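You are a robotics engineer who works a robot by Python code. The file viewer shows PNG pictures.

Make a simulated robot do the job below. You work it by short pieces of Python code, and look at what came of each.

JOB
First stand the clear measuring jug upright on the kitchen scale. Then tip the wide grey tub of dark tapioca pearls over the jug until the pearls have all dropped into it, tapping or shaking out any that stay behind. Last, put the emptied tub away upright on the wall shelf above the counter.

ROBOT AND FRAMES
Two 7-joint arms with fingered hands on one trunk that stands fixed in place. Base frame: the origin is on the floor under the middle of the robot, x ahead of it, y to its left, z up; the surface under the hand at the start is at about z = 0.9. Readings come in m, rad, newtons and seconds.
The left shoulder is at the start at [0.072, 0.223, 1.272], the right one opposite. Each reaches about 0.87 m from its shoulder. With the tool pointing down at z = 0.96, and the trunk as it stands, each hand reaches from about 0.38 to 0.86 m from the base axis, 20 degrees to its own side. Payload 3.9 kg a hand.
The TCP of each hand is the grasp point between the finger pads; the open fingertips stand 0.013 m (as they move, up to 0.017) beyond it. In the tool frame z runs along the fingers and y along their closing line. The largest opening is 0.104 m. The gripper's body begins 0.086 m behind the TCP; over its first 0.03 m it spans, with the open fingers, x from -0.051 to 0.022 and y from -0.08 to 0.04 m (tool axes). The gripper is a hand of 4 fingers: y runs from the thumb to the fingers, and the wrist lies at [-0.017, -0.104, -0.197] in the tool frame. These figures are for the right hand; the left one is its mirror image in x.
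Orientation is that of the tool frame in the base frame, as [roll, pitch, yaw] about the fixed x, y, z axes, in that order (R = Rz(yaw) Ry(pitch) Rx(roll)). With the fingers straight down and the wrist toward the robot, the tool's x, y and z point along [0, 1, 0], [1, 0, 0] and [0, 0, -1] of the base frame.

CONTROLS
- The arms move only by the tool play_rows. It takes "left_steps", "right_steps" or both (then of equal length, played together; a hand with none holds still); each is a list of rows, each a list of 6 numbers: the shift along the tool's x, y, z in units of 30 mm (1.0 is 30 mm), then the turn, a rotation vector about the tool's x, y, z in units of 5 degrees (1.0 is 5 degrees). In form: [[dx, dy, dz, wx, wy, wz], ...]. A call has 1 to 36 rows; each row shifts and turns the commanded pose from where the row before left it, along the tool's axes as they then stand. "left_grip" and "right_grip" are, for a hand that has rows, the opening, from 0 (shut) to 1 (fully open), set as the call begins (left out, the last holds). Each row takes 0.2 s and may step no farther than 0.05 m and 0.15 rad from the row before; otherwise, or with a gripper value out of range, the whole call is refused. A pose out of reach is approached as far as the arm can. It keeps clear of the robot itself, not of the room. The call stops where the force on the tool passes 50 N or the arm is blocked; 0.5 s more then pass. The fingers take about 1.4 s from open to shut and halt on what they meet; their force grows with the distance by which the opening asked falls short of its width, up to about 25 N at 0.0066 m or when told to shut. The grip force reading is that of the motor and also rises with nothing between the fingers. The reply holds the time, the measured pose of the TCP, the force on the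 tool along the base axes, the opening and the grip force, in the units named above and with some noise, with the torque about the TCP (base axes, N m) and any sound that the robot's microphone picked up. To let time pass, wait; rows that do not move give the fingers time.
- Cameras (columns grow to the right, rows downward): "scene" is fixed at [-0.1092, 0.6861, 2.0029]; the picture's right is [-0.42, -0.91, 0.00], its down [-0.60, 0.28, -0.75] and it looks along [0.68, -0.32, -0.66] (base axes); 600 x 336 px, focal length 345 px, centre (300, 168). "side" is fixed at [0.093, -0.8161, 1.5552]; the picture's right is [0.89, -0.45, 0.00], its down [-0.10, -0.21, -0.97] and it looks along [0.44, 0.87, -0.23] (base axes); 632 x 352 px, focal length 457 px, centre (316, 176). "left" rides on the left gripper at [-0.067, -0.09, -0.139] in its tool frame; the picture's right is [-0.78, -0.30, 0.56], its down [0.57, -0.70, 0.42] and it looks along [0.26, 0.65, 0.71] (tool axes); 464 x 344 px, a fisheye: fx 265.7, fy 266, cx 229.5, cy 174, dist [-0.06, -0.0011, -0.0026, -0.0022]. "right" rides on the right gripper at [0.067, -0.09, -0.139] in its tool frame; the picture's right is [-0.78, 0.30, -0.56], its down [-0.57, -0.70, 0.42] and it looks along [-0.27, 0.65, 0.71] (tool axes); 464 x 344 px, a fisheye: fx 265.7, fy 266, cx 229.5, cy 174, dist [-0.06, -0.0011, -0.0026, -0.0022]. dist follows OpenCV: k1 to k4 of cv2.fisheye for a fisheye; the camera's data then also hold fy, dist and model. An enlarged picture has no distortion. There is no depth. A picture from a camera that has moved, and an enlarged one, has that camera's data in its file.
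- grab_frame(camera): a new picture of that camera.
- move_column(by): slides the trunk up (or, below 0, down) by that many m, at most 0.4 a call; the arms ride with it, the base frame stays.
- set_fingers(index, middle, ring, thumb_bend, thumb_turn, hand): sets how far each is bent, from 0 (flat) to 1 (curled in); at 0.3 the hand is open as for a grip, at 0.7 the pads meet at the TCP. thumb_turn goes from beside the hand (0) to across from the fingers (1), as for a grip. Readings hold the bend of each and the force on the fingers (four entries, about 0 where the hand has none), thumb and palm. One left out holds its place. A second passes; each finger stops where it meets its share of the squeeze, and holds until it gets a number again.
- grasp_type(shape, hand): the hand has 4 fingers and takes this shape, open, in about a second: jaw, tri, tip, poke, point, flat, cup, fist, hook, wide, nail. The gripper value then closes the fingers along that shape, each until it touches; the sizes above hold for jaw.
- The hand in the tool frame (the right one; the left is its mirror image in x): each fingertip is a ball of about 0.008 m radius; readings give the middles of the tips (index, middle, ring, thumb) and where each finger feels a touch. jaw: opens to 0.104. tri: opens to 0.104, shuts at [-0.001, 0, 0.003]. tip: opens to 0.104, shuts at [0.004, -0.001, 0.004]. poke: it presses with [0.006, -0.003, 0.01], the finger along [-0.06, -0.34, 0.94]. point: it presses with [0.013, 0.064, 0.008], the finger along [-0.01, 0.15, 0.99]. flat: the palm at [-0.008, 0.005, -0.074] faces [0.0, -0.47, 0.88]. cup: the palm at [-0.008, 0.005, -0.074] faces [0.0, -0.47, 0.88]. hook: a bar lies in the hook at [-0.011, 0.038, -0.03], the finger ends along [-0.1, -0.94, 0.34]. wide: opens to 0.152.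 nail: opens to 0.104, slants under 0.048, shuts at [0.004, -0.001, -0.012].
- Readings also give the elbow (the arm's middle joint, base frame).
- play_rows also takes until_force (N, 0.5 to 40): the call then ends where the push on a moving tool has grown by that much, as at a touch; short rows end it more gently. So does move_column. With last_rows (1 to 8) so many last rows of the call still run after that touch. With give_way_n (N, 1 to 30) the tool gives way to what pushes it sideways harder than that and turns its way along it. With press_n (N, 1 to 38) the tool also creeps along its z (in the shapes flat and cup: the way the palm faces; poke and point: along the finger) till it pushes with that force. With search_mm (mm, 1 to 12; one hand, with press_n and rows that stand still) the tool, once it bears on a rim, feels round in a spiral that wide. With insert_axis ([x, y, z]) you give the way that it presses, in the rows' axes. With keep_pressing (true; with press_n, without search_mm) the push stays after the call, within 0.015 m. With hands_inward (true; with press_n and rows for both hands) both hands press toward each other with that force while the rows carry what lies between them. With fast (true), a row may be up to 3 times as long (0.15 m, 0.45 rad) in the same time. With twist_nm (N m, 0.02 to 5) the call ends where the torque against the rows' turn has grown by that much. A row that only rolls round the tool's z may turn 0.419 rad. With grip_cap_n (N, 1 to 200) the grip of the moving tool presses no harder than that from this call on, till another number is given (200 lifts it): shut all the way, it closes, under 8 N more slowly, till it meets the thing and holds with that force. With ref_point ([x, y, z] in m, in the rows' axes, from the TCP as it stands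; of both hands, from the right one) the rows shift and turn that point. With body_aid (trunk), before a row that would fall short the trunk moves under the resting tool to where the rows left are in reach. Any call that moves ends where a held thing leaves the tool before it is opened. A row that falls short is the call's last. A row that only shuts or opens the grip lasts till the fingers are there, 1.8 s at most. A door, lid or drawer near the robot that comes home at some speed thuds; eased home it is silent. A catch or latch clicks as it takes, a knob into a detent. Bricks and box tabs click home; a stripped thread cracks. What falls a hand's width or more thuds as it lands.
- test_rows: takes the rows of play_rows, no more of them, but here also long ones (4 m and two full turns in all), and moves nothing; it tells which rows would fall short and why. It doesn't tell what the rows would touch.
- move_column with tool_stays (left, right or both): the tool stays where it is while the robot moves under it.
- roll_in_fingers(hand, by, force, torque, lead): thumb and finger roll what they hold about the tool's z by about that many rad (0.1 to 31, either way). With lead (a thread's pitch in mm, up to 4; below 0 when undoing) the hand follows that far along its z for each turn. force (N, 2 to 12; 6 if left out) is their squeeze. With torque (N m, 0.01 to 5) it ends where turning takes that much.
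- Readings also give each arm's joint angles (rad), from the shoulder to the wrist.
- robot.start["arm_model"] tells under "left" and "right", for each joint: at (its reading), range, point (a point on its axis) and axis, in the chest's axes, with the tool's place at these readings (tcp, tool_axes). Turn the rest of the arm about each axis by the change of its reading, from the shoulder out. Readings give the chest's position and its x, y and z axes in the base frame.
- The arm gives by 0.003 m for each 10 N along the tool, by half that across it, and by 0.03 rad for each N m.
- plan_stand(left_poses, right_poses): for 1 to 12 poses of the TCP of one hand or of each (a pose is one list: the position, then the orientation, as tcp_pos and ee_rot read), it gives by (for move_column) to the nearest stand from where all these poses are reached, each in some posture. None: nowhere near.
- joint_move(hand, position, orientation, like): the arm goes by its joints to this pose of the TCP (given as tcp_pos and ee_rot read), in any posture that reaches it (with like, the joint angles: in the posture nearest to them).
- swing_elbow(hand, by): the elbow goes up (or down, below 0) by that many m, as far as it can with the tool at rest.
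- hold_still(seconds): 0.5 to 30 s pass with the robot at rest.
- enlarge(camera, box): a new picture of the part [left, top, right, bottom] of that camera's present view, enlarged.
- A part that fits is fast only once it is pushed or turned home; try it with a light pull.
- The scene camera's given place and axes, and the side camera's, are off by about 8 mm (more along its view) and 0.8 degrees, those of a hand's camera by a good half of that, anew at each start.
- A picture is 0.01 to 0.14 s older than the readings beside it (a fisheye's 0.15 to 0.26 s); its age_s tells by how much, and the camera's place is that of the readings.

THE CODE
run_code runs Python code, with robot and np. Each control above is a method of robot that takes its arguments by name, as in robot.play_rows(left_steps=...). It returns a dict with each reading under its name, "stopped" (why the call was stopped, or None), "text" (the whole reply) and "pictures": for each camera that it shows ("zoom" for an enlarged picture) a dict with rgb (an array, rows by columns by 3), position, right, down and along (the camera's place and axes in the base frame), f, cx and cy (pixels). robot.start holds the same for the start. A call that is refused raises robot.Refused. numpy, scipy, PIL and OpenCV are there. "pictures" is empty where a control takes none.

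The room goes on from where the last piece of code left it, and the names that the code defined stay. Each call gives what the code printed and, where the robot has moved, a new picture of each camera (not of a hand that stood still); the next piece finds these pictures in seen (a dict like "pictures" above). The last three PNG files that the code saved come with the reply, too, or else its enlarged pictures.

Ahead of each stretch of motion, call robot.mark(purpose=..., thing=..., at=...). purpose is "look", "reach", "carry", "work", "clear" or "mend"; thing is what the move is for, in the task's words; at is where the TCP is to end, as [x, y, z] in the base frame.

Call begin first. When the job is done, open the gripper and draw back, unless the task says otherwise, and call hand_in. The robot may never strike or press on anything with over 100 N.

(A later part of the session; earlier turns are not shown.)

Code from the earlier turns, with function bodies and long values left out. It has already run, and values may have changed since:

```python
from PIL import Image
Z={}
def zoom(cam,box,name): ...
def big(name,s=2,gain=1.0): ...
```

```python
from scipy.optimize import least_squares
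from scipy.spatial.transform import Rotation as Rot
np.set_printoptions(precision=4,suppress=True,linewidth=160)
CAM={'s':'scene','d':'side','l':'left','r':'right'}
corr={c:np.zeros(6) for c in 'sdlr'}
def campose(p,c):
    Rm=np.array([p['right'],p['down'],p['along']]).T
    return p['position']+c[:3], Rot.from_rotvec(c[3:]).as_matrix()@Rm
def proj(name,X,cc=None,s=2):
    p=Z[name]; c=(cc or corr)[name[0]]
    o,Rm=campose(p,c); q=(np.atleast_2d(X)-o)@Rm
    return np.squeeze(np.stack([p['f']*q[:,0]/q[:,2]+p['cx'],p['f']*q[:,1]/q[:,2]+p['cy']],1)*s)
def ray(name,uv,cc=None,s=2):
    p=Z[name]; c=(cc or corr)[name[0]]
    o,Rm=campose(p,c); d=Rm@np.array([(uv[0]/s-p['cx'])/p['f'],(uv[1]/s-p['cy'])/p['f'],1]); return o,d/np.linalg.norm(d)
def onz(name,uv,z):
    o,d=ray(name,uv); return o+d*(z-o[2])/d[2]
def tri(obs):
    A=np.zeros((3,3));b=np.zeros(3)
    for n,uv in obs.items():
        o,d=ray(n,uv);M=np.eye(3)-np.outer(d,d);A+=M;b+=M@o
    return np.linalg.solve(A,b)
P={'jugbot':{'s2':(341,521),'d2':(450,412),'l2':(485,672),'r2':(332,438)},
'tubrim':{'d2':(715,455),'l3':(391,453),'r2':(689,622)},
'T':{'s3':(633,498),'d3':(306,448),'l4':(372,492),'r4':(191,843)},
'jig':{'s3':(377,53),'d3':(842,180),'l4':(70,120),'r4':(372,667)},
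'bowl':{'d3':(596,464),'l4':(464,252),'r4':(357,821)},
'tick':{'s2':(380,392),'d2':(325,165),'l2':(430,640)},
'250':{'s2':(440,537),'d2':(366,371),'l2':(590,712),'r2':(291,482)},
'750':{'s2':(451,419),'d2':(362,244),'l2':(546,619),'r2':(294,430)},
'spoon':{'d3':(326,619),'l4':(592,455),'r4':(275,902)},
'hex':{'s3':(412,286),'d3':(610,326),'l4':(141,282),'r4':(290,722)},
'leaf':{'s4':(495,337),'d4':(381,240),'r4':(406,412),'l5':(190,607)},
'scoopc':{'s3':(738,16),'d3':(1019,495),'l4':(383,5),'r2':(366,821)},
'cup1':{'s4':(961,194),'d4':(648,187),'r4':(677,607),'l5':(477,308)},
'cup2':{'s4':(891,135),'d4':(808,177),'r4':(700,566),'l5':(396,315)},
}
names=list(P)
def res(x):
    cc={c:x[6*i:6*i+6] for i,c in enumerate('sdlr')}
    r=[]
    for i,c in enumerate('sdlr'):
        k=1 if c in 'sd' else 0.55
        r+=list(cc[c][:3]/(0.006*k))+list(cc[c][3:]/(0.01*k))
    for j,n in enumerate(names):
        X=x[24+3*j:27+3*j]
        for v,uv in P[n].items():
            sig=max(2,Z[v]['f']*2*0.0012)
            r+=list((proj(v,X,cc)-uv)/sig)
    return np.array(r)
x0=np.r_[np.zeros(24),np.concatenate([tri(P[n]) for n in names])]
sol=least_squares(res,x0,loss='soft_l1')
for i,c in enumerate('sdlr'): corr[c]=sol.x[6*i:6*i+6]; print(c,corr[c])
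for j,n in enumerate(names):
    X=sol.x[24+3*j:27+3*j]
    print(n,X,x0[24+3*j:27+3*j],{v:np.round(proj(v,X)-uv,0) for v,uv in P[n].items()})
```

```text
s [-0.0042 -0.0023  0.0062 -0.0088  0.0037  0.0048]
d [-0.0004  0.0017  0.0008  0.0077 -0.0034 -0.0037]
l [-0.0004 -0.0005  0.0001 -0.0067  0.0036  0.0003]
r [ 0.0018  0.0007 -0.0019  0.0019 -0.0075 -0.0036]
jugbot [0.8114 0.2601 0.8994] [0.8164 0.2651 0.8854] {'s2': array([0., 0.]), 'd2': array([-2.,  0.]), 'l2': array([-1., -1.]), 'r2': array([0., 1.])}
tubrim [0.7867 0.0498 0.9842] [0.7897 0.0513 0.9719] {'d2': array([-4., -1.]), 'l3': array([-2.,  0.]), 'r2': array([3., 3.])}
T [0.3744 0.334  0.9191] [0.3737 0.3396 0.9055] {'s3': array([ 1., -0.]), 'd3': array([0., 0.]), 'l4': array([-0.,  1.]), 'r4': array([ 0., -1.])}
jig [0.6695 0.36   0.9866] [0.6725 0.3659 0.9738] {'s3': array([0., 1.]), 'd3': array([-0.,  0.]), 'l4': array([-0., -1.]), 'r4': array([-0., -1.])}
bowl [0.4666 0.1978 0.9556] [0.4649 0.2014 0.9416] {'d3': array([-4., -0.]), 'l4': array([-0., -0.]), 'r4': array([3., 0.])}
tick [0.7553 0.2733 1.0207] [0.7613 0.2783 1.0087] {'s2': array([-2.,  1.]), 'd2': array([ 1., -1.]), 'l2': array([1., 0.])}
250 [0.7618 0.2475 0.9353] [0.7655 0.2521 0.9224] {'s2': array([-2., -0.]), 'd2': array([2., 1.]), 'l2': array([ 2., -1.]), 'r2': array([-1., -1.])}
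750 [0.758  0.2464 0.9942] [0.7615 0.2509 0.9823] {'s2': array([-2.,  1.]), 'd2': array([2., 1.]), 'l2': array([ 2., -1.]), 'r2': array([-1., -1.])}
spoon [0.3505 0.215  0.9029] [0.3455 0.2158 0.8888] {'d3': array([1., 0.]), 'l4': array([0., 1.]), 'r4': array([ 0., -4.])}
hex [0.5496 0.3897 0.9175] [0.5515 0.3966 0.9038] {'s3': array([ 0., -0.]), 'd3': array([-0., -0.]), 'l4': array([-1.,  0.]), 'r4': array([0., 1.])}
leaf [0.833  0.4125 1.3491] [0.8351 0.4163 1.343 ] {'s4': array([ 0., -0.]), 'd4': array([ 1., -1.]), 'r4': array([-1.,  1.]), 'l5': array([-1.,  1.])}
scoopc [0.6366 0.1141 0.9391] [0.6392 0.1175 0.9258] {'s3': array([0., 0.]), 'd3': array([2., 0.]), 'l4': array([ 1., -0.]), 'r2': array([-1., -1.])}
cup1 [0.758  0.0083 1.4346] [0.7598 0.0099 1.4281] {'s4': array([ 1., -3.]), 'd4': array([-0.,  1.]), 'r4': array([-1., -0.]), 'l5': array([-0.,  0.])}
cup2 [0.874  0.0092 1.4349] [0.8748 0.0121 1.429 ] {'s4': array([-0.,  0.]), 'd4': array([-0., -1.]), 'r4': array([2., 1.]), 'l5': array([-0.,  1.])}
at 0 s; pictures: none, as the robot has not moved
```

```python
def fitcirc(obs,x0):
    def r(x):
        out=[]
        for n,pts in obs.items():
            for uv in pts:
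                X=onz(n,uv,x[2]); out.append(np.hypot(*(X[:2]-x[:2]))-x[3])
        return out
    s=least_squares(r,x0); return s.x,np.abs(s.fun).max()
print('tub rim',fitcirc({'s2':[(722,200),(900,75),(950,351),(800,305),(780,110),(1030,103),(1050,333)],
 'd2':[(525,440),(905,478),(690,366),(740,545),(600,380),(600,515),(830,395)],
 'l3':[(136,492),(647,405),(440,275),(330,631),(250,328),(550,560),(590,315)],
 'r2':[(552,612),(827,635),(685,502),(690,743),(600,528),(600,705),(780,545),(785,715)]},[0.79,0.05,0.98,0.06]))
print('tub base',[onz('l3',u,0.9) for u in [(370,742),(220,690),(560,680)]],[onz('s2',u,0.9) for u in [(930,508),(730,400),(800,475)]],[onz('r2',u,0.9) for u in [(640,782),(545,712)]])
print('jug rim',fitcirc({'s2':[(335,90),(525,210),(380,345),(470,312),(200,130),(450,120),(270,338)],
 'd2':[(598,103),(440,47),(460,152),(540,62),(550,140)],
 'l2':[(380,220),(572,370),(520,505),(420,590),(200,293),(500,255)],
 'r2':[(405,195),(497,295),(400,383)]},[0.81,0.26,1.05,0.055]))
print('spout',tri({'s2':(150,285),'d2':(320,85),'l2':(110,615),'r2':(190,207)}))
print('handle bottom',tri({'s2':(570,357),'l2':(718,403),'r2':(520,493)}))
print('handle top corner',tri({'s2':(570,150),'l2':(640,205),'r2':(548,395),'d2':(610,200)}))
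print('jug base',[onz('l2',u,0.9) for u in [(470,822),(662,660),(380,803)]],[onz('d2',u,0.9) for u in [(333,408),(450,462)]])
print('scale',[onz('l4',u,0.918) for u in [(215,213),(45,305),(210,612),(440,515)]])
print('shelf front top edge');
def fitline_y(obs):
    # line parallel to y: x,z
    def r(x):
        out=[]
        for n,uv in obs:
            o,d=ray(n,uv); nn=np.cross(d,[0,1,0]); nn/=np.linalg.norm(nn); out.append(nn@(np.array([x[0],0,x[1]])-o))
        return out
    s=least_squares(r,[0.7,1.3]); return s.x,np.abs(s.fun).max()
print(fitline_y([('s4',(100,575)),('s4',(600,435)),('s4',(1100,300)),('d4',(400,335)),('d4',(800,473)),('d4',(1130,587)),('l5',(500,455)),('r4',(560,640))]))
print('shelf bottom edge',fitline_y([('s4',(110,604)),('s4',(600,467)),('d4',(400,385)),('d4',(800,548)),('d4',(1120,670)),('l5',(500,482))]))
print('counter back',[onz('l2',u,0.9) for u in [(0,540),(750,5)]])
print('counter front',[onz('l4',u,0.9) for u in [(0,778),(590,560)]])
print('shelf back',[onz('s4',u,1.325) for u in [(560,262),(720,225)]])
print('cup1 base',onz('d4',(635,388),1.325),onz('l5',(470,448),1.325),'tin corner',onz('d4',(420,273),1.325),onz('s4',(528,345),1.325))
print('shaker top',tri({'s4':(478,570),'d4':(311,517),'r4':(368,542)}))
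print('clear cups',tri({'d2':(772,622),'l5':(598,570)}),tri({'d2':(1095,505),'l5':(514,537)}))
print('scoop end',tri({'d3':(1080,632),'l5':(533,683),'r4':(522,794)}))
print('kettle handle',tri({'s3':(170,255),'r4':(10,590)}), onz('s3',(130,605),0.94), onz('d3',(400,190),0.92))
print('strainer',tri({'s4':(416,393),'r4':(250,335),'d4':(245,213)}))
for k in ['scene','side']:
    Image.fromarray(robot.start['pictures'][k]['rgb']).resize((1500,840),Image.BICUBIC).save(k+'.png')
```

```text
tub rim (array([0.7904, 0.0503, 0.9843, 0.0686]), np.float64(0.0023625132201153948))
tub base [array([0.7469, 0.0937, 0.9   ]), array([0.7958, 0.1141, 0.9   ]), array([0.7293, 0.0402, 0.9   ])] [array([0.733 , 0.0723, 0.9   ]), array([0.8071, 0.1108, 0.9   ]), array([0.7651, 0.1058, 0.9   ])] [array([0.7339, 0.0242, 0.9   ]), array([0.7407, 0.0859, 0.9   ])]
jug rim (array([0.8121, 0.2622, 1.0444, 0.0593]), np.float64(0.0030338426058641177))
spout [0.7994 0.3317 1.0387]
handle bottom [0.827  0.1671 0.9269]
handle top corner [0.8253 0.1701 1.0291]
jug base [array([0.7725, 0.2888, 0.9   ]), array([0.7827, 0.2211, 0.9   ]), array([0.7933, 0.3056, 0.9   ])] [array([0.7683, 0.2853, 0.9   ]), array([0.787 , 0.2213, 0.9   ])]
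scale [array([0.5685, 0.3096, 0.918 ]), array([0.5689, 0.4691, 0.918 ]), array([0.3499, 0.4665, 0.918 ]), array([0.3522, 0.3075, 0.918 ])]
shelf front top edge
(array([0.6943, 1.3294]), np.float64(0.0022595801586215315))
shelf bottom edge (array([0.7   , 1.2936]), np.float64(0.004129493520933678))
counter back [array([0.9543, 0.3541, 0.9   ]), array([0.9556, 0.076 , 0.9   ])]
counter front [array([0.3083, 0.6659, 0.9   ]), array([0.309 , 0.2539, 0.9   ])]
shelf back [array([0.9619, 0.3058, 1.325 ]), array([0.9633, 0.1367, 1.325 ])]
cup1 base [ 0.7486 -0.0005  1.325 ] [0.7415 0.0303 1.325 ] tin corner [0.8536 0.3903 1.325 ] [0.8442 0.3807 1.325 ]
shaker top [0.7973 0.4586 1.1215]
clear cups [ 0.6785 -0.116   1.0309] [ 0.8188 -0.1078  1.0324]
scoop end [0.615  0.0276 0.9265]
kettle handle [0.5061 0.5466 1.11  ] [0.4213 0.6073 0.94  ] [0.5024 0.6009 0.92  ]
strainer [0.7609 0.5014 1.3641]
at 0 s; pictures: scene.png, side.png
```

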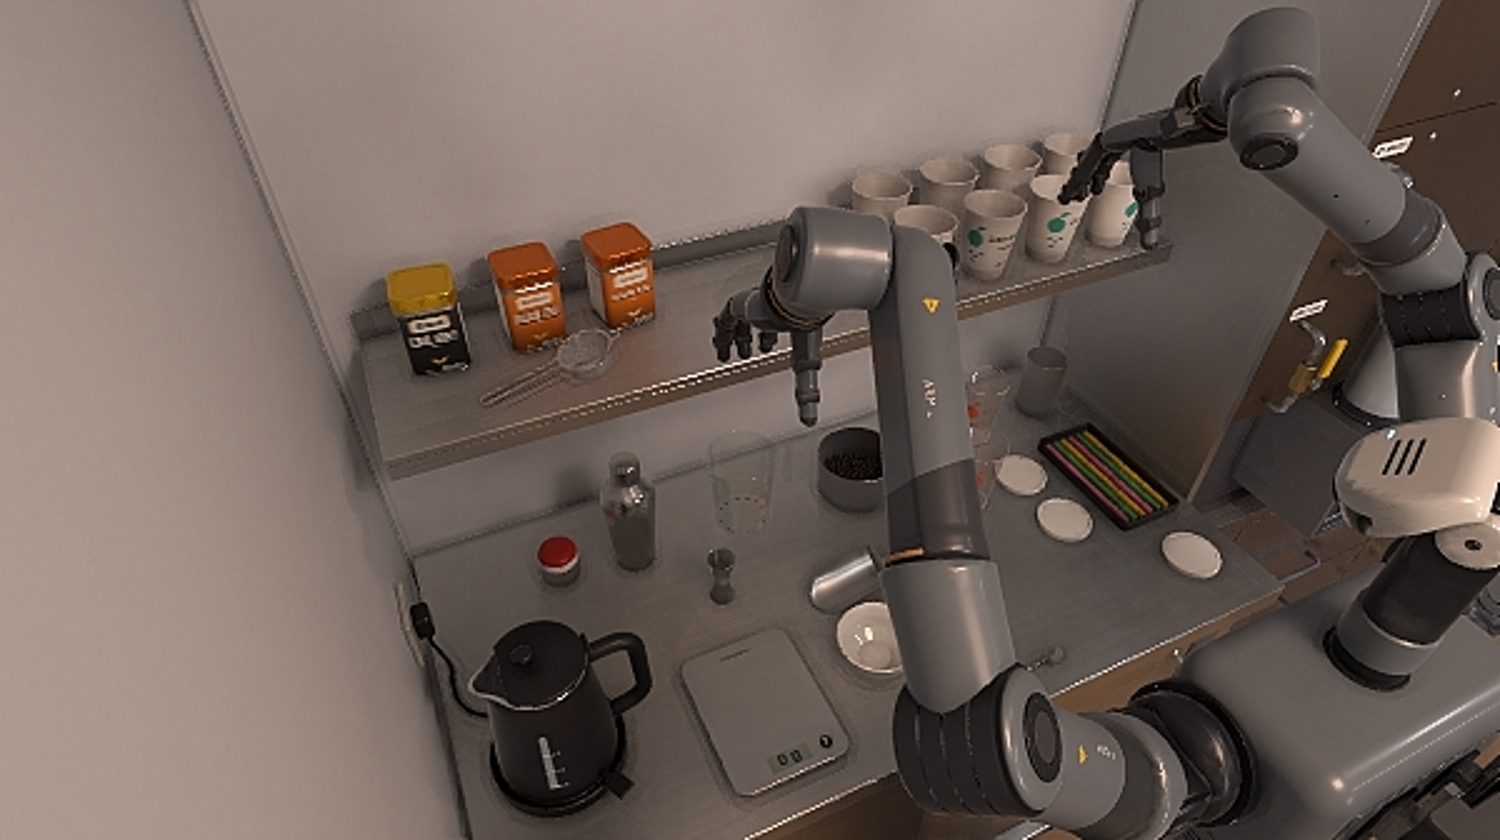

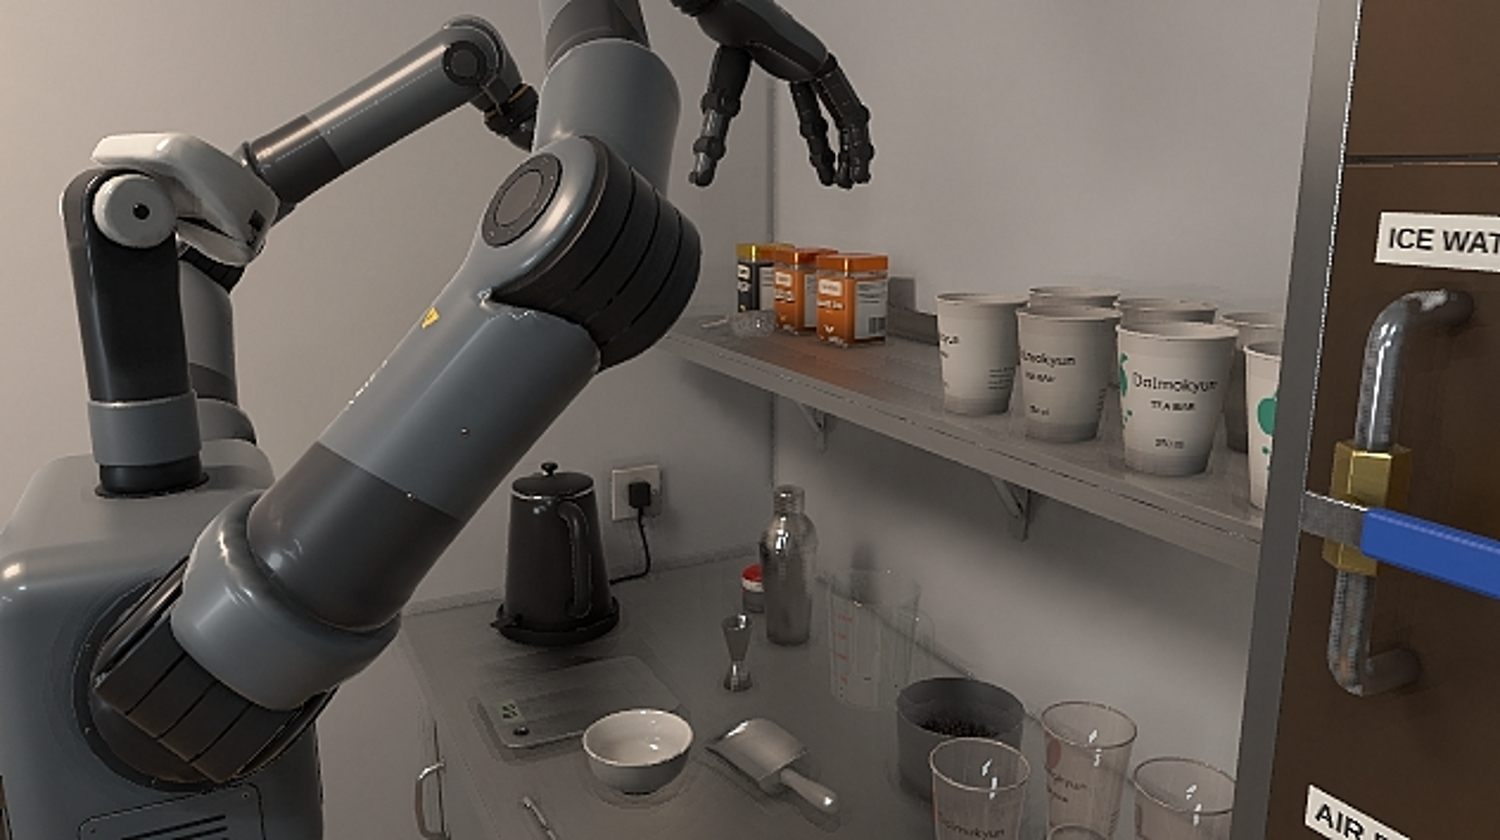

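```python
import cv2
def RM(e): return Rot.from_euler('xyz',e).as_matrix()
S=robot.start
def overlay_grid(name,pos,R,xp=0.0,s=2,gain=1.6):
    p=Z[name]; im=cv2.resize(np.clip(p['rgb'].astype(float)*gain,0,255).astype(np.uint8),None,fx=s,fy=s,interpolation=cv2.INTER_CUBIC)
    return im
zoom('side',[250,0,400,90],'d5')
zoom('scene',[270,70,380,180],'s5')
def rectify(name,pos,R,xp=0.0,gain=2.0):
    ys=np.arange(-0.16,0.12,0.0004); zs=np.arange(-0.22,0.04,0.0004)
    Y,Zz=np.meshgrid(ys,zs); X=np.stack([np.full(Y.size,xp),Y.ravel(),Zz.ravel()],1)@R.T+pos
    uv=proj(name,X,s=1).reshape(Y.shape+(2,)).astype(np.float32)
    im=cv2.remap(Z[name]['rgb'],uv[...,0]-.5,uv[...,1]-.5,cv2.INTER_CUBIC)
    im=np.clip(im.astype(float)*gain,0,255).astype(np.uint8)
    for y in np.arange(-0.16,0.12,0.02):
        c=int(round((y+0.16)/0.0004)); cv2.line(im,(c,0),(c,im.shape[0]),(0,120,255) if abs(y)>1e-6 else (255,0,0),1); cv2.putText(im,'%d'%round(y*1000),(c+2,12),0,0.4,(0,0,0))
    for z in np.arange(-0.22,0.04,0.02):
        c=int(round((z+0.22)/0.0004)); cv2.line(im,(0,c),(im.shape[1],c),(0,120,255) if abs(z)>1e-6 else (255,0,0),1); cv2.putText(im,'%d'%round(z*1000),(2,c-2),0,0.4,(0,0,0))
    return im
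Image.fromarray(rectify('d5',np.array(S['right_tcp_pos']),RM(S['right_ee_rot']))).save('h1.png')
Image.fromarray(rectify('s5',np.array(S['left_tcp_pos']),RM(S['left_ee_rot']))).save('h2.png')
big('d5',2,1.8)
```

```text
d5 (352, 632, 3) {'position': array([ 0.093 , -0.8161,  1.5552]), 'right': array([ 0.8936, -0.4488,  0.    ]), 'down': array([-0.1047, -0.2085, -0.9724]), 'along': array([ 0.4364,  0.869 , -0.2333]), 'f': 1786.8, 'cx': 280.8, 'cy': 688.4, 'age_s': 0.088}
s5 (336, 600, 3) {'position': array([-0.1092,  0.6861,  2.0029]), 'right': array([-0.423 , -0.9061,  0.    ]), 'down': array([-0.5967,  0.2786, -0.7525]), 'along': array([ 0.6819, -0.3184, -0.6585]), 'f': 1052.5, 'cx': 223.6, 'cy': 299.3, 'age_s': 0.11}
at 0 s; pictures: h1.png, h2.png, d5.png
```

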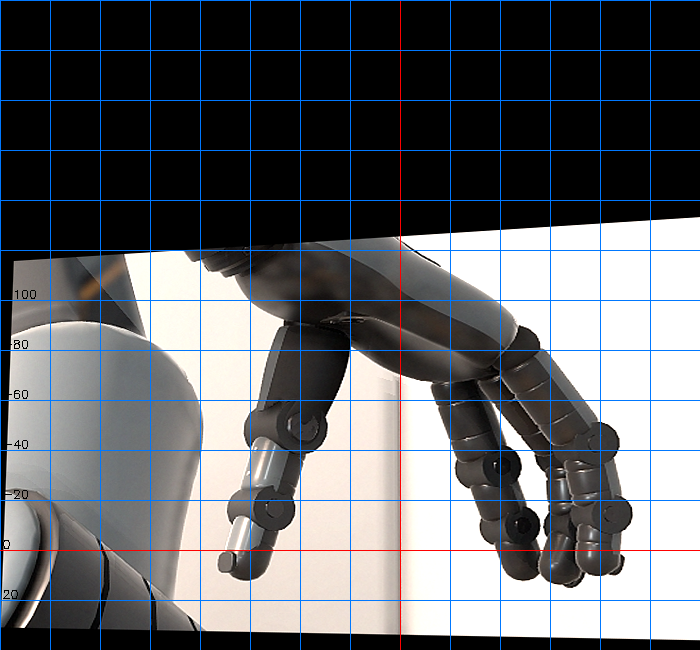

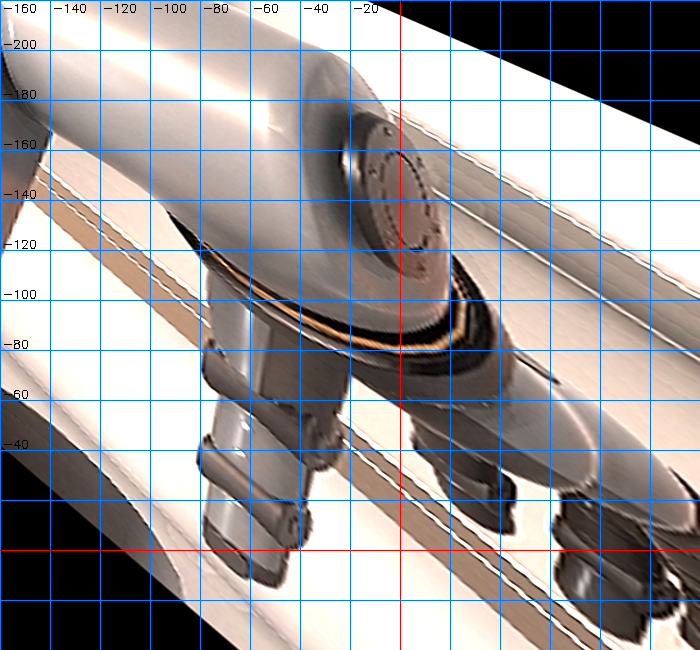

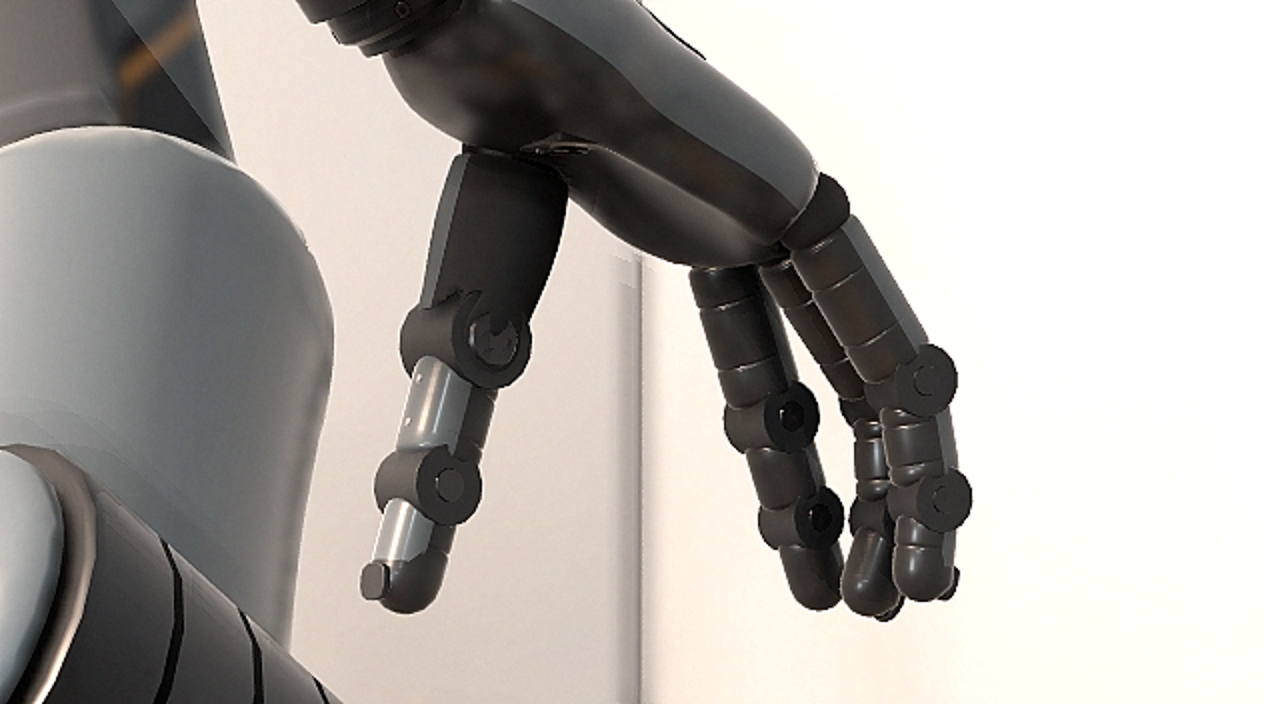

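```python
AM=robot.start['arm_model']
def fk(h,q,chest=np.array([0.0004,-0.0003,1.2727])):
    m=AM[h]; T=np.eye(4); pts=[]
    for i in range(7):
        a=np.array(m['axis'][i]);a=a/np.linalg.norm(a);p=np.array(m['point'][i])
        pts.append(T[:3,:3]@p+T[:3,3]+chest)
        Ri=Rot.from_rotvec(a*(q[i]-m['at'][i])).as_matrix()
        Ti=np.eye(4);Ti[:3,:3]=Ri;Ti[:3,3]=p-Ri@p;T=T@Ti
    return T[:3,:3]@np.array(m['tcp'])+T[:3,3]+chest, T[:3,:3]@np.array(m['tool_axes']).T, np.array(pts)
def ik(h,p,R,q0,chest=np.array([0.0004,-0.0003,1.2727]),w=0.003,qref=None):
    lo,hi=np.array(AM[h]['range']).T
    qr=q0 if qref is None else qref
    def r(q):
        pp,RR,_=fk(h,q,chest)
        return np.r_[pp-p,0.3*Rot.from_matrix(RR@R.T).as_rotvec(),w*(q-qr)]
    s=least_squares(r,np.clip(q0,lo+0.031,hi-0.031),bounds=(lo+0.03,hi-0.03))
    return s.x,np.linalg.norm(s.fun[:3]),np.linalg.norm(s.fun[3:6])/0.3
def side_R(h,psi,pitch,roll=0):
    ps,pt=np.radians([psi,pitch])
    z=np.array([np.cos(ps)*np.cos(pt),np.sin(ps)*np.cos(pt),-np.sin(pt)])
    l=np.array([-np.sin(ps),np.cos(ps),0]); y=l if h=='left' else -l
    return np.array([np.cross(y,z),y,z]).T@Rot.from_rotvec([0,0,np.radians(roll)]).as_matrix()
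def interp(p0,R0,p1,R1,n):
    rv=Rot.from_matrix(R0.T@R1).as_rotvec()
    return [(p0+(p1-p0)*t,R0@Rot.from_rotvec(rv*t).as_matrix()) for t in np.linspace(0,1,n+1)[1:]]
def rows_from(p,R,poses):
    rows=[]
    for p1,R1 in poses:
        rows.append([float(v) for v in np.r_[R.T@(p1-p)/0.03,np.degrees(Rot.from_matrix(R.T@R1).as_rotvec())/5]]); p,R=p1,R1
    return rows
def follow(h,q,poses,chest=np.array([0.0004,-0.0003,1.2727]),every=100):
    for i,(p,R) in enumerate(poses):
        q,e1,e2=ik(h,p,R,q,chest)
        if (i+1)%every==0 or i==len(poses)-1:
            pts=fk(h,q,chest)[2]; print(' ',np.round(p,3),'q',np.round(q,2),'err %.3f %.3f'%(e1,e2),'el',np.round(pts[3],2),'wr',np.round(pts[5],2))
    return q
pL,RL=np.array(S['left_tcp_pos']),RM(S['left_ee_rot']); pR,RR=np.array(S['right_tcp_pos']),RM(S['right_ee_rot'])
JUG=np.array([0.812,0.261]); TUB=np.array([0.790,0.050]); SC=np.array([0.475,0.388])
print('left')
q=np.array(S['left_joint angles']); Rj=side_R('left',-30,20)
q=follow('left',q,interp(pL,RL,np.array([0.66,0.35,1.10]),Rj,12),every=4)
q=follow('left',q,interp(np.array([0.66,0.35,1.10]),Rj,np.r_[JUG,0.99],Rj,5))
for psi in (-30,-10,10):
    follow('left',q,interp(np.r_[JUG,0.99],Rj,np.r_[SC,1.01],side_R('left',psi,20),8))
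print('right')
for psi,pt in ((20,30),(40,30),(40,45)):
    q=np.array(S['right_joint angles']); Rt=side_R('right',psi,pt)
    q=follow('right',q,interp(pR,RR,np.array([0.62,0.0,1.12]),Rt,12))
    q=follow('right',q,interp(np.array([0.62,0.0,1.12]),Rt,np.r_[TUB,0.95],Rt,5))
    R2=side_R('right',80,pt)
    q=follow('right',q,interp(np.r_[TUB,0.95],Rt,np.array([0.54,0.32,1.1]),R2,8))
    a=np.array([np.cos(np.radians(43)),np.sin(np.radians(43)),0])
    R3=Rot.from_rotvec(-a*np.radians(130)).as_matrix()@R2
    q=follow('right',q,interp(np.array([0.54,0.32,1.1]),R2,np.array([0.48,0.38,1.16]),R3,12),every=4)
    print()
print(robot.test_rows(left_steps=rows_from(pL,RL,[(np.array([0.66,0.35,1.10]),Rj),(np.r_[JUG,0.99],Rj),(np.r_[JUG,1.09],Rj),(np.r_[SC,1.01],side_R('left',-10,20))]))['text'])
```

```text
left
  [0.537 0.367 1.354] q [ 0.1   1.69  0.5   2.03  1.56 -1.26  1.02] err 0.000 0.000 el [0.1  0.51 1.32] wr [0.39 0.41 1.51]
  [0.599 0.359 1.227] q [-0.02  1.31  0.19  2.2   0.81 -0.93  1.65] err 0.000 0.000 el [0.1 0.5 1.2] wr [0.41 0.4  1.33]
  [0.66 0.35 1.1 ] q [ 0.05  0.63 -0.09  1.93 -0.04 -0.72  2.06] err 0.000 0.000 el [0.12 0.39 1.04] wr [0.44 0.35 1.15]
  [0.812 0.261 0.99 ] q [ 0.53  0.2  -0.09  1.02 -0.61 -0.35  2.26] err 0.000 0.000 el [0.25 0.26 1.04] wr [0.59 0.27 1.04]
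  [0.475 0.388 1.01 ] q [-0.64  0.54  0.06  2.18 -0.28 -0.31  2.2 ] err 0.000 0.000 el [-0.09  0.36  1.07] wr [0.26 0.39 1.06]
  [0.475 0.388 1.01 ] q [-0.55  0.13 -0.01  2.19 -0.71 -0.56  2.26] err 0.000 0.000 el [-0.06  0.25  1.01] wr [0.27 0.32 1.06]
  [0.475 0.388 1.01 ] q [-0.44 -0.1  -0.07  2.1  -1.17 -0.83  2.49] err 0.000 0.000 el [-0.03  0.19  1.  ] wr [0.31 0.25 1.06]
right
  [0.62 0.   1.12] q [ 1.08  0.56 -1.3   1.89  0.03 -1.84  2.97] err 0.000 0.000 el [ 0.34 -0.3   1.17] wr [0.42 0.04 1.2 ]
  [0.79 0.05 0.95] q [ 1.01 -0.28 -0.5   0.27 -0.92 -0.9   2.97] err 0.006 0.012 el [ 0.3  -0.09  1.13] wr [0.58 0.08 1.04]
  [0.54 0.32 1.1 ] q [ 0.57 -0.32 -0.84  1.42 -0.28 -0.91  1.78] err 0.000 0.000 el [ 0.22 -0.1   1.05] wr [0.41 0.16 1.18]
  [0.52 0.34 1.12] q [ 0.79 -0.32 -1.06  1.28 -0.58 -1.11  1.61] err 0.000 0.000 el [ 0.25 -0.08  1.09] wr [0.34 0.23 1.2 ]
  [0.5  0.36 1.14] q [ 1.02 -0.36 -1.27  1.09 -0.76 -1.23  1.32] err 0.000 0.000 el [ 0.27 -0.06  1.12] wr [0.29 0.28 1.17]
  [0.48 0.38 1.16] q [ 1.27 -0.37 -1.55  0.95 -0.75 -1.27  1.  ] err 0.000 0.000 el [ 0.29 -0.04  1.17] wr [0.28 0.3  1.12]

  [0.62 0.   1.12] q [ 1.17  0.86 -1.44  2.07  0.08 -1.41  2.97] err 0.000 0.000 el [ 0.33 -0.37  1.23] wr [ 0.42 -0.03  1.2 ]
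  [0.79 0.05 0.95] q [ 1.    0.17 -1.29  0.77 -0.25 -0.76  2.97] err 0.000 0.000 el [ 0.33 -0.2   1.12] wr [0.59 0.02 1.03]
  [0.54 0.32 1.1 ] q [ 1.15  0.14 -1.34  1.51  0.04 -0.93  2.55] err 0.000 0.000 el [ 0.35 -0.18  1.16] wr [0.41 0.16 1.18]
  [0.52 0.34 1.12] q [ 1.44 -0.01 -1.53  1.42  0.01 -1.27  2.2 ] err 0.000 0.000 el [ 0.36 -0.12  1.22] wr [0.34 0.23 1.2 ]
  [0.5  0.36 1.14] q [ 1.69 -0.21 -1.74  1.25  0.01 -1.44  1.81] err 0.000 0.000 el [ 0.33 -0.05  1.27] wr [0.29 0.28 1.17]
  [0.48 0.38 1.16] q [ 1.88 -0.37 -1.98  1.09  0.   -1.46  1.38] err 0.000 0.000 el [ 0.29 -0.01  1.29] wr [0.28 0.3  1.12]

  [0.62 0.   1.12] q [ 1.48  0.87 -1.58  2.07  0.51 -1.43  2.89] err 0.000 0.000 el [ 0.35 -0.35  1.31] wr [ 0.44 -0.02  1.25]
  [0.79 0.05 0.95] q [ 1.32  0.21 -1.76  0.85  0.47 -0.85  2.82] err 0.000 0.000 el [ 0.37 -0.19  1.2 ] wr [0.61 0.03 1.08]
  [0.54 0.32 1.1 ] q [ 1.63  0.19 -1.61  1.52  0.54 -0.96  2.62] err 0.000 0.000 el [ 0.37 -0.15  1.29] wr [0.41 0.19 1.23]
  [0.52 0.34 1.12] q [ 1.92 -0.11 -1.77  1.36  0.6  -1.34  2.31] err 0.000 0.000 el [ 0.33 -0.06  1.33] wr [0.33 0.27 1.22]
  [0.5  0.36 1.14] q [ 1.78 -0.37 -1.81  1.06  0.19 -1.59  1.71] err 0.007 0.017 el [ 0.3  -0.01  1.27] wr [0.28 0.32 1.16]
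  [0.48 0.38 1.16] q [ 1.44 -0.37 -1.77  0.93 -0.6  -1.47  1.04] err 0.024 0.059 el [ 0.3  -0.03  1.2 ] wr [0.28 0.29 1.1 ]

every row is in reach
left fingertips at the last pose, as now bent (base frame): [[0.491, 0.444, 1.021], [0.485, 0.446, 0.999], [0.473, 0.448, 0.977], [0.465, 0.328, 1.01]]
at 0 s; pictures: scene, side
```

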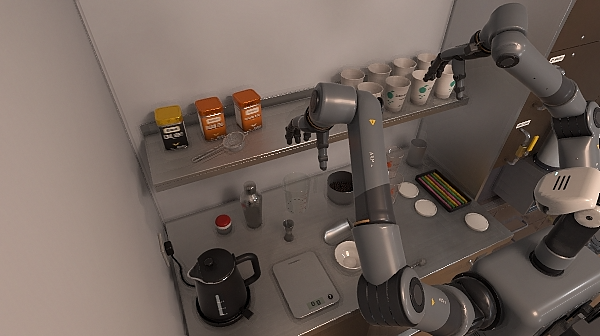

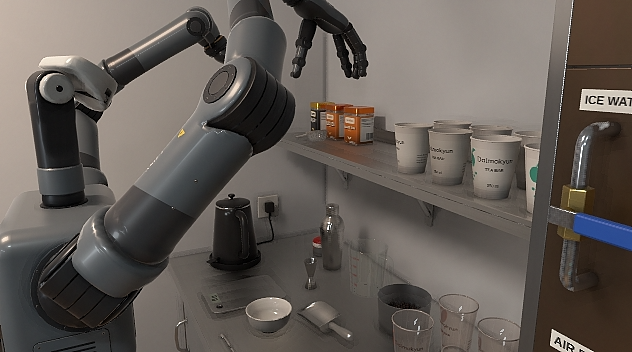

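```python
def show(r,h=None,keys=('tcp_pos','ee_rot','ft_force','torque','width','gripper_force','bend','finger forces','fingertips','joint angles','elbow')):
    print('stopped',r['stopped'],'t',r['time'],'chest',r.get('chest position'))
    for hh in ([h] if h else ['left','right']):
        for k in keys: print(' ',hh,k,r.get(hh+'_'+k))
    for k in r:
        if 'touch' in k or 'sound' in k or 'mean' in k: print(' ',k,r[k])
robot.mark(purpose='reach',thing='clear measuring jug',at=[0.812,0.261,0.99])
r=robot.grasp_type(shape='wide',hand='left')
robot.mark(purpose='reach',thing='wide grey tub',at=[0.79,0.05,0.95])
r=robot.grasp_type(shape='wide',hand='right')
print(r['text'])
zoom('side',[250,0,400,90],'d6')
Image.fromarray(rectify('d6',np.array(r['right_tcp_pos']),RM(r['right_ee_rot']))).save('h1.png')
Image.fromarray(rectify('d6',np.array(r['right_tcp_pos']),RM(r['right_ee_rot']),xp=-0.037)).save('h2.png')
big('d6',2,1.8)
```

```text
time: 1.8
left_tcp_pos: [0.4759, 0.3761, 1.4816]
left_ee_rot: [3.141, -0.001, 1.57]
left_ft_force: [0.5, -0.1, 0.7]
left_torque: [-0.04, 0.03, 0.01]
left_width: 0.1511
left_gripper_force: 0.1
left_shape: wide
left_bend: [0.13, 0.16, 0.12, 0.0, 0.96]
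left_finger forces: [0.0, 0.0, 0.0, 0.1, 0.0, 0.0]
left_fingertips: [[-0.0151, 0.0829, -0.0147], [0.0106, 0.0841, -0.0132], [0.0368, 0.0842, -0.017], [-0.0004, -0.0842, -0.016]]
left_joint angles: [0.117, 2.314, 0.518, 1.529, 2.183, -1.473, 0.34]
left_elbow: [0.084, 0.425, 1.482]
right_tcp_pos: [0.5041, -0.0445, 1.5538]
right_ee_rot: [-3.141, -0.002, 1.568]
right_ft_force: [-0.2, 0.5, 1.0]
right_torque: [-0.02, -0.01, 0.0]
right_width: 0.1505
right_gripper_force: 0.1
right_shape: wide
right_bend: [0.14, 0.17, 0.16, 0.0, 0.96]
right_finger forces: [0.0, 0.1, 0.0, 0.1, 0.0, 0.1]
right_fingertips: [[0.0148, 0.0821, -0.0142], [-0.0105, 0.0821, -0.0117], [-0.037, 0.0799, -0.0133], [0.0001, -0.0826, -0.0145]]
right_joint angles: [2.297, 0.881, -1.115, 1.358, 1.691, -1.883, 1.028]
right_elbow: [0.2689, -0.2893, 1.5143]
trunk travel left (down, up): [-0.725, 0.215]
chest position: [0.0004, -0.0003, 1.2727]
chest axes: [[1.0, 0.0, -0.0001], [0.0, 1.0, -0.0001], [0.0001, 0.0001, 1.0]]
d6 (352, 632, 3) {'position': array([ 0.093 , -0.8161,  1.5552]), 'right': array([ 0.8936, -0.4488,  0.    ]), 'down': array([-0.1047, -0.2085, -0.9724]), 'along': array([ 0.4364,  0.869 , -0.2333]), 'f': 1786.8, 'cx': 280.8, 'cy': 688.4, 'age_s': 0.083}
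at 2 s; pictures: scene, right, left, side, h1.png, h2.png, d6.png
```

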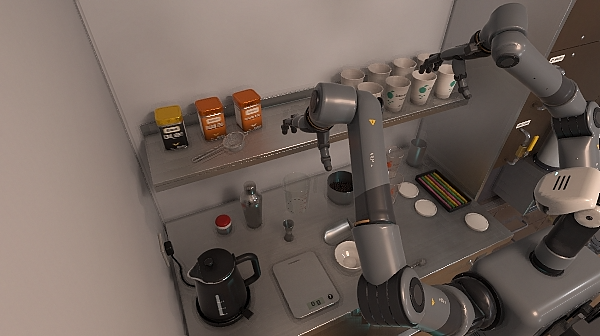

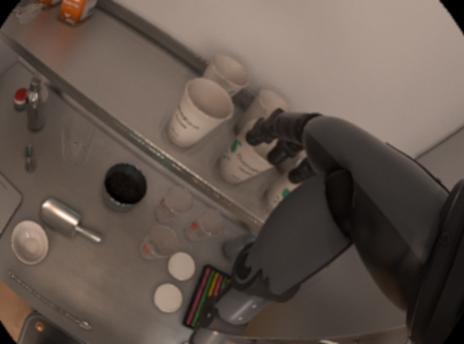

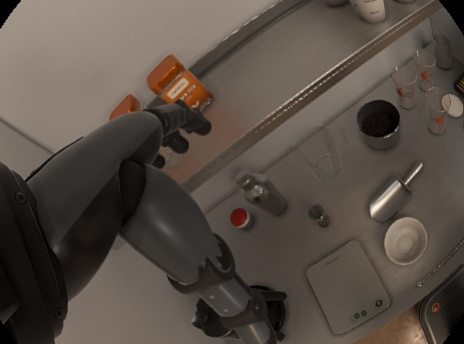

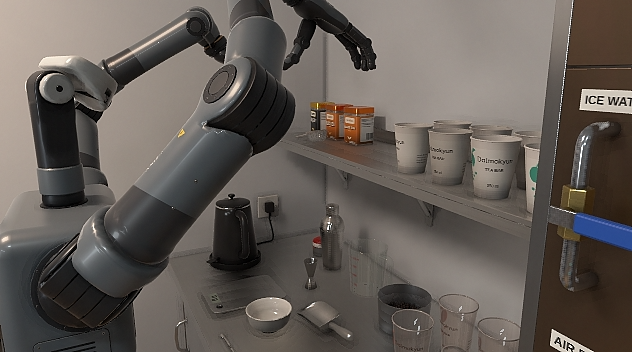

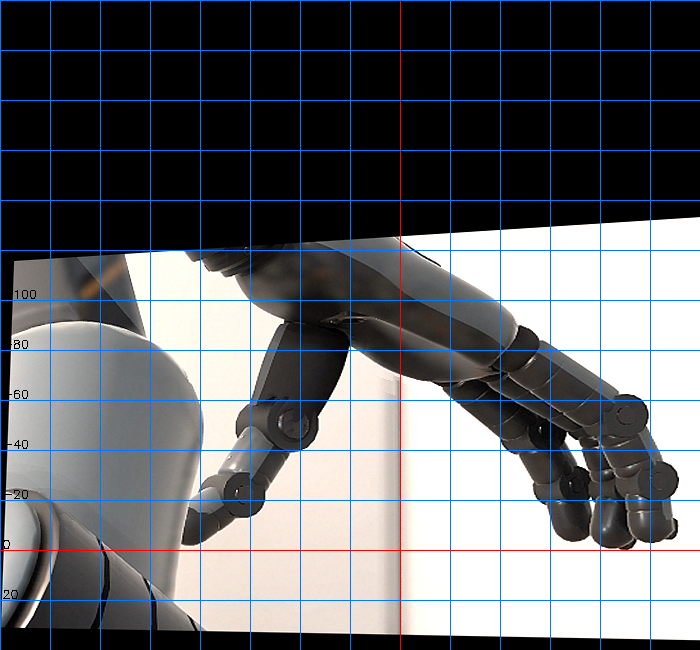

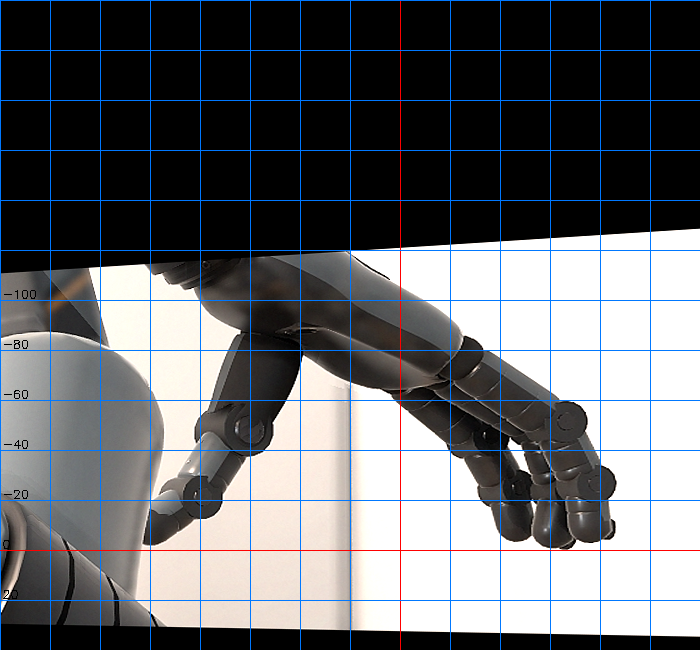

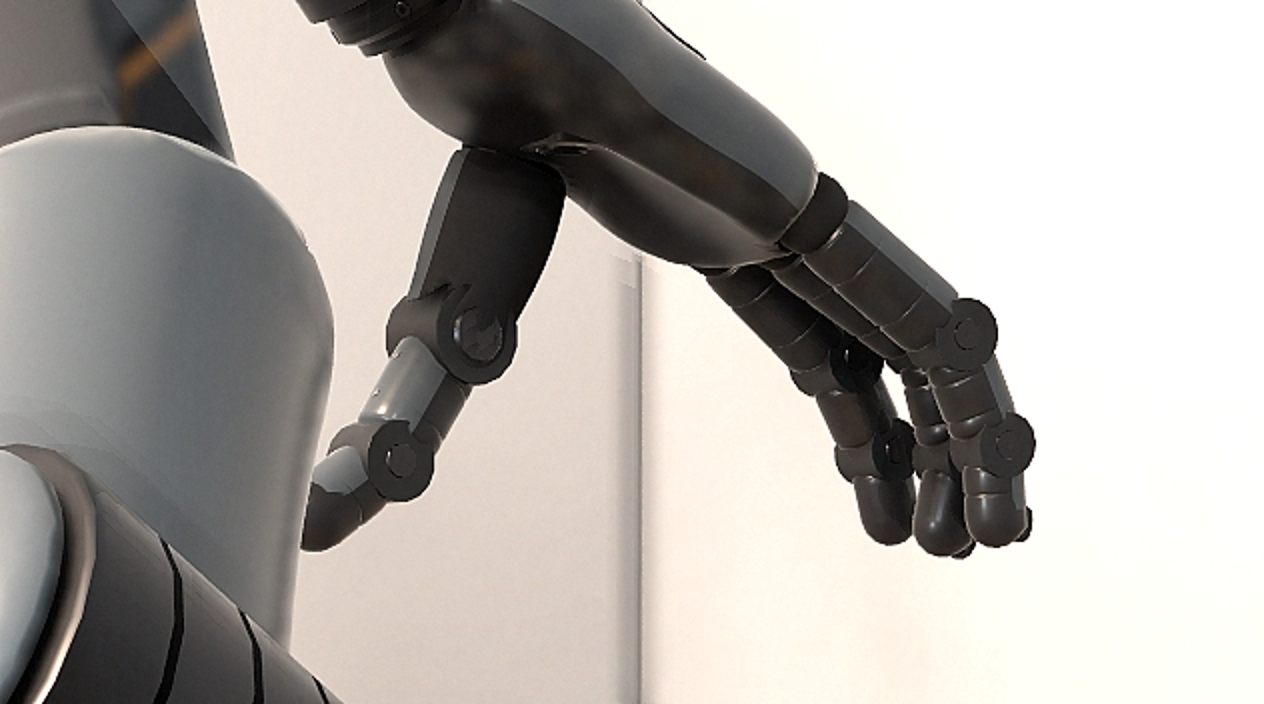

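```python
from math import comb
def ease(n,a=0.25,b=0.25):
    t=(np.arange(n)+0.5)/n; v=np.minimum(1,np.minimum((t+0.03)/max(a,1e-6),(1-t+0.03)/max(b,1e-6))); s=np.cumsum(v); return s/s[-1]
def bez(ctrl,s):
    k=len(ctrl)-1; return sum(comb(k,i)*s**i*(1-s)**(k-i)*np.array(c,float) for i,c in enumerate(ctrl))
def curve(ctrl,R0,R1,n,a=0.25,b=0.25,r0=0,r1=1):
    ss=np.linspace(0,1,201); pts=np.array([bez(ctrl,s) for s in ss]); L=np.r_[0,np.cumsum(np.linalg.norm(np.diff(pts,axis=0),axis=1))]
    rv=Rot.from_matrix(R0.T@R1).as_rotvec(); out=[]
    for u in ease(n,a,b):
        s=np.interp(u*L[-1],L,ss) if L[-1]>1e-6 else u
        f=np.clip((u-r0)/(r1-r0),0,1)
        out.append((bez(ctrl,s),R0@Rot.from_rotvec(rv*f).as_matrix()))
    return out
cmd={'left':(np.array(r['left_tcp_pos']),RM(r['left_ee_rot'])),'right':(np.array(r['right_tcp_pos']),RM(r['right_ee_rot']))}
last=r
def play(left=None,right=None,test=False,**kw):
    global last
    a={}
    for h,ps in (('left',left),('right',right)):
        if ps is not None:
            rows=rows_from(*cmd[h],ps); a[h+'_steps']=rows
            A=np.array(rows); print(h,len(rows),'rows, max step %.3f m %.3f rad'%(np.linalg.norm(A[:,:3],axis=1).max()*0.03,np.radians(np.linalg.norm(A[:,3:],axis=1).max()*5)))
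    if test:
        t=robot.test_rows(**a); print(t['text']); return t
    rr=robot.play_rows(**a,**kw); last=rr
    for h,ps in (('left',left),('right',right)):
        if ps is not None:
            pm,Rm=np.array(rr[h+'_tcp_pos']),RM(rr[h+'_ee_rot'])
            e=pm-ps[-1][0]; er=Rot.from_matrix(Rm@ps[-1][1].T).as_rotvec()
            print(h,'pos err',e,'rot err',er)
            cmd[h]=(pm,Rm) if (rr['stopped'] or np.linalg.norm(e)>0.004 or np.linalg.norm(er)>0.03) else ps[-1]
    return rr
Rj=side_R('left',-30,20)
hj=np.array([np.cos(np.radians(-30)),np.sin(np.radians(-30)),0]); lj=np.array([-hj[1],hj[0],0])
Gj=np.r_[JUG,0.99]-0.005*hj-0.003*lj
pre=Gj-0.10*hj+[0,0,0.07]
path=curve([cmd['left'][0],[0.50,0.39,1.25],pre-0.12*hj+[0,0,0.08],pre],cmd['left'][1],Rj,24,0.15,0.2,0,0.92)
follow('left',np.array(last['left_joint angles']),path,every=4)
t=play(left=path,test=True)
if 'every row is in reach' in t['text']:
    robot.mark(purpose='reach',thing='clear measuring jug',at=[float(v) for v in Gj])
    r=play(left=path); show(r,'left')
```

```text
[0.486 0.379 1.413] q [ 0.26  1.86  0.51  1.87  1.8  -1.49  0.7 ] err 0.000 0.000 el [0.1  0.49 1.37] wr [0.36 0.41 1.6 ]
  [0.513 0.38  1.32 ] q [ 0.03  1.43  0.61  2.16  1.4  -1.39  1.01] err 0.000 0.000 el [0.1  0.51 1.25] wr [0.36 0.42 1.47]
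  [0.555 0.374 1.233] q [-0.09  1.2   0.41  2.26  0.99 -1.12  1.31] err 0.000 0.000 el [0.08 0.5  1.18] wr [0.37 0.42 1.36]
  [0.613 0.359 1.157] q [-0.    0.9   0.08  2.16  0.47 -0.93  1.61] err 0.000 0.000 el [0.1  0.45 1.09] wr [0.41 0.39 1.24]
  [0.68  0.332 1.092] q [ 0.13  0.48 -0.06  1.87 -0.03 -0.75  1.85] err 0.000 0.000 el [0.14 0.35 1.02] wr [0.46 0.34 1.15]
  [0.72  0.311 1.06 ] q [ 0.23  0.35 -0.09  1.66 -0.18 -0.65  1.92] err 0.000 0.000 el [0.17 0.31 1.01] wr [0.5  0.32 1.11]
left 24 rows, max step 0.024 m 0.081 rad
every row is in reach
left fingertips at the last pose, as now bent (base frame): [[0.754, 0.387, 1.079], [0.747, 0.391, 1.054], [0.736, 0.398, 1.031], [0.665, 0.245, 1.065]]
left 24 rows, max step 0.024 m 0.081 rad
left pos err [ 0.0004 -0.0014  0.0007] rot err [0.0022 0.0007 0.0013]
stopped None t 7.2 chest [0.0003, -0.0002, 1.2726]
  left tcp_pos [0.72, 0.3095, 1.0607]
  left ee_rot [3.137, 1.22, 2.615]
  left ft_force [0.3, -0.1, 0.6]
  left torque [-0.04, 0.01, -0.01]
  left width 0.1511
  left gripper_force 0.0
  left bend [0.13, 0.16, 0.12, 0.0, 0.96]
  left finger forces [0.1, 0.0, 0.0, 0.0, 0.1, 0.1]
  left fingertips [[-0.0151, 0.0829, -0.0147], [0.0106, 0.0841, -0.0132], [0.0368, 0.0842, -0.017], [-0.0004, -0.0842, -0.016]]
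  left joint angles [0.236, 0.337, -0.082, 1.665, -0.183, -0.654, 1.902]
  left elbow [0.1724, 0.3101, 1.0116]
at 7 s; pictures: scene, left, side
```

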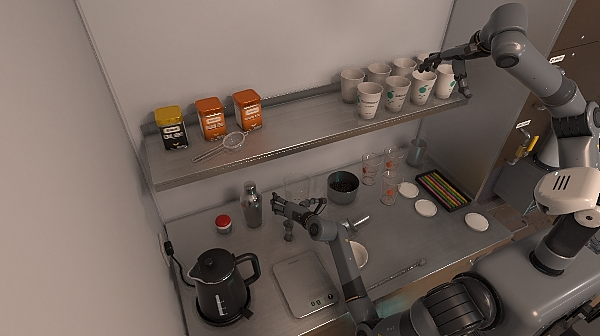

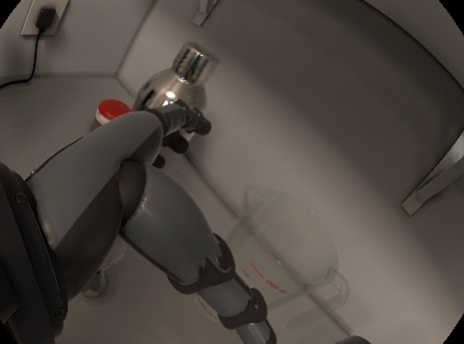

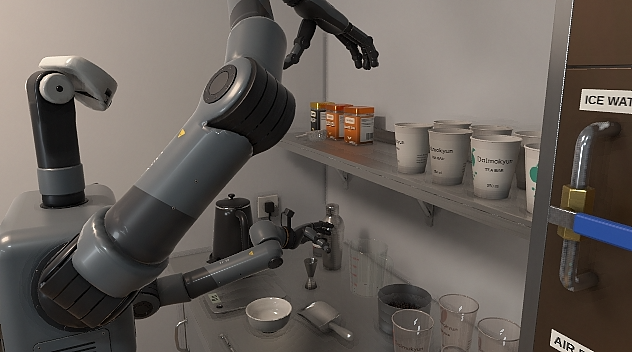

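```python
def circ(c,rad,R=np.eye(3),n=48):
    a=np.linspace(0,2*np.pi,n); return np.array(c)+np.stack([rad*np.cos(a),rad*np.sin(a),0*a],1)@R.T
def tips(r,h): return np.array(r[h+'_fingertips'])@RM(r[h+'_ee_rot']).T+np.array(r[h+'_tcp_pos'])
def over(name,curves=(),pts=(),gain=1.6,s=2):
    p=Z[name]; im=cv2.resize(np.clip(p['rgb'].astype(float)*gain,0,255).astype(np.uint8),None,fx=s,fy=s,interpolation=cv2.INTER_CUBIC)
    for c in curves:
        for uv in proj(name,c,s=s): 
            if np.abs(uv).max()<5000: cv2.circle(im,tuple(int(v) for v in uv),1,(0,255,0),-1)
    for X in pts:
        uv=proj(name,X,s=s); cv2.drawMarker(im,tuple(int(v) for v in uv),(255,0,255),cv2.MARKER_CROSS,10,1)
    Image.fromarray(im).save(name+'.png')
# hand-camera corrections kept in the camera's own frame
Rc0={c:np.array([S['pictures'][CAM[c]][k] for k in ('right','down','along')]).T for c in 'lr'}
cloc={c:np.r_[Rc0[c].T@corr[c][:3],Rc0[c].T@corr[c][3:]] for c in 'lr'}
def campose(p,c):
    Rm=np.array([p['right'],p['down'],p['along']]).T
    return p['position']+c[:3], Rot.from_rotvec(c[3:]).as_matrix()@Rm
def getc(name,cc=None):
    k=name[0]
    if k in 'lr':
        p=Z[name]; Rm=np.array([p['right'],p['down'],p['along']]).T
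        return np.r_[Rm@cloc[k][:3],Rm@cloc[k][3:]]
    return corr[k]
def proj(name,X,cc=None,s=2):
    p=Z[name]; o,Rm=campose(p,getc(name)); q=(np.atleast_2d(X)-o)@Rm
    return np.squeeze(np.stack([p['f']*q[:,0]/q[:,2]+p['cx'],p['f']*q[:,1]/q[:,2]+p['cy']],1)*s)
def ray(name,uv,cc=None,s=2):
    p=Z[name]; o,Rm=campose(p,getc(name)); d=Rm@np.array([(uv[0]/s-p['cx'])/p['f'],(uv[1]/s-p['cy'])/p['f'],1]); return o,d/np.linalg.norm(d)
_z=zoom
def zoom(cam,box,name):
    Z[name]=robot.enlarge(camera=cam,box=box)['pictures']['zoom']
jm=[circ([*JUG,1.0444],0.0593),circ([*JUG,0.9],0.048)]
T=tips(r,'left')
zoom('left',[180,160,364,344],'l6'); over('l6',jm,list(T)+[[0.7553,0.2733,1.0207],[0.758,0.2464,0.9942]],2.0)
zoom('side',[270,205,410,305],'d7'); over('d7',jm,T,1.8)
zoom('scene',[255,165,365,230],'s7'); over('s7',jm+[circ([*TUB,0.9843],0.0686)],T,1.8)
```

```text
at 7 s; pictures: l6.png, d7.png, s7.png
```

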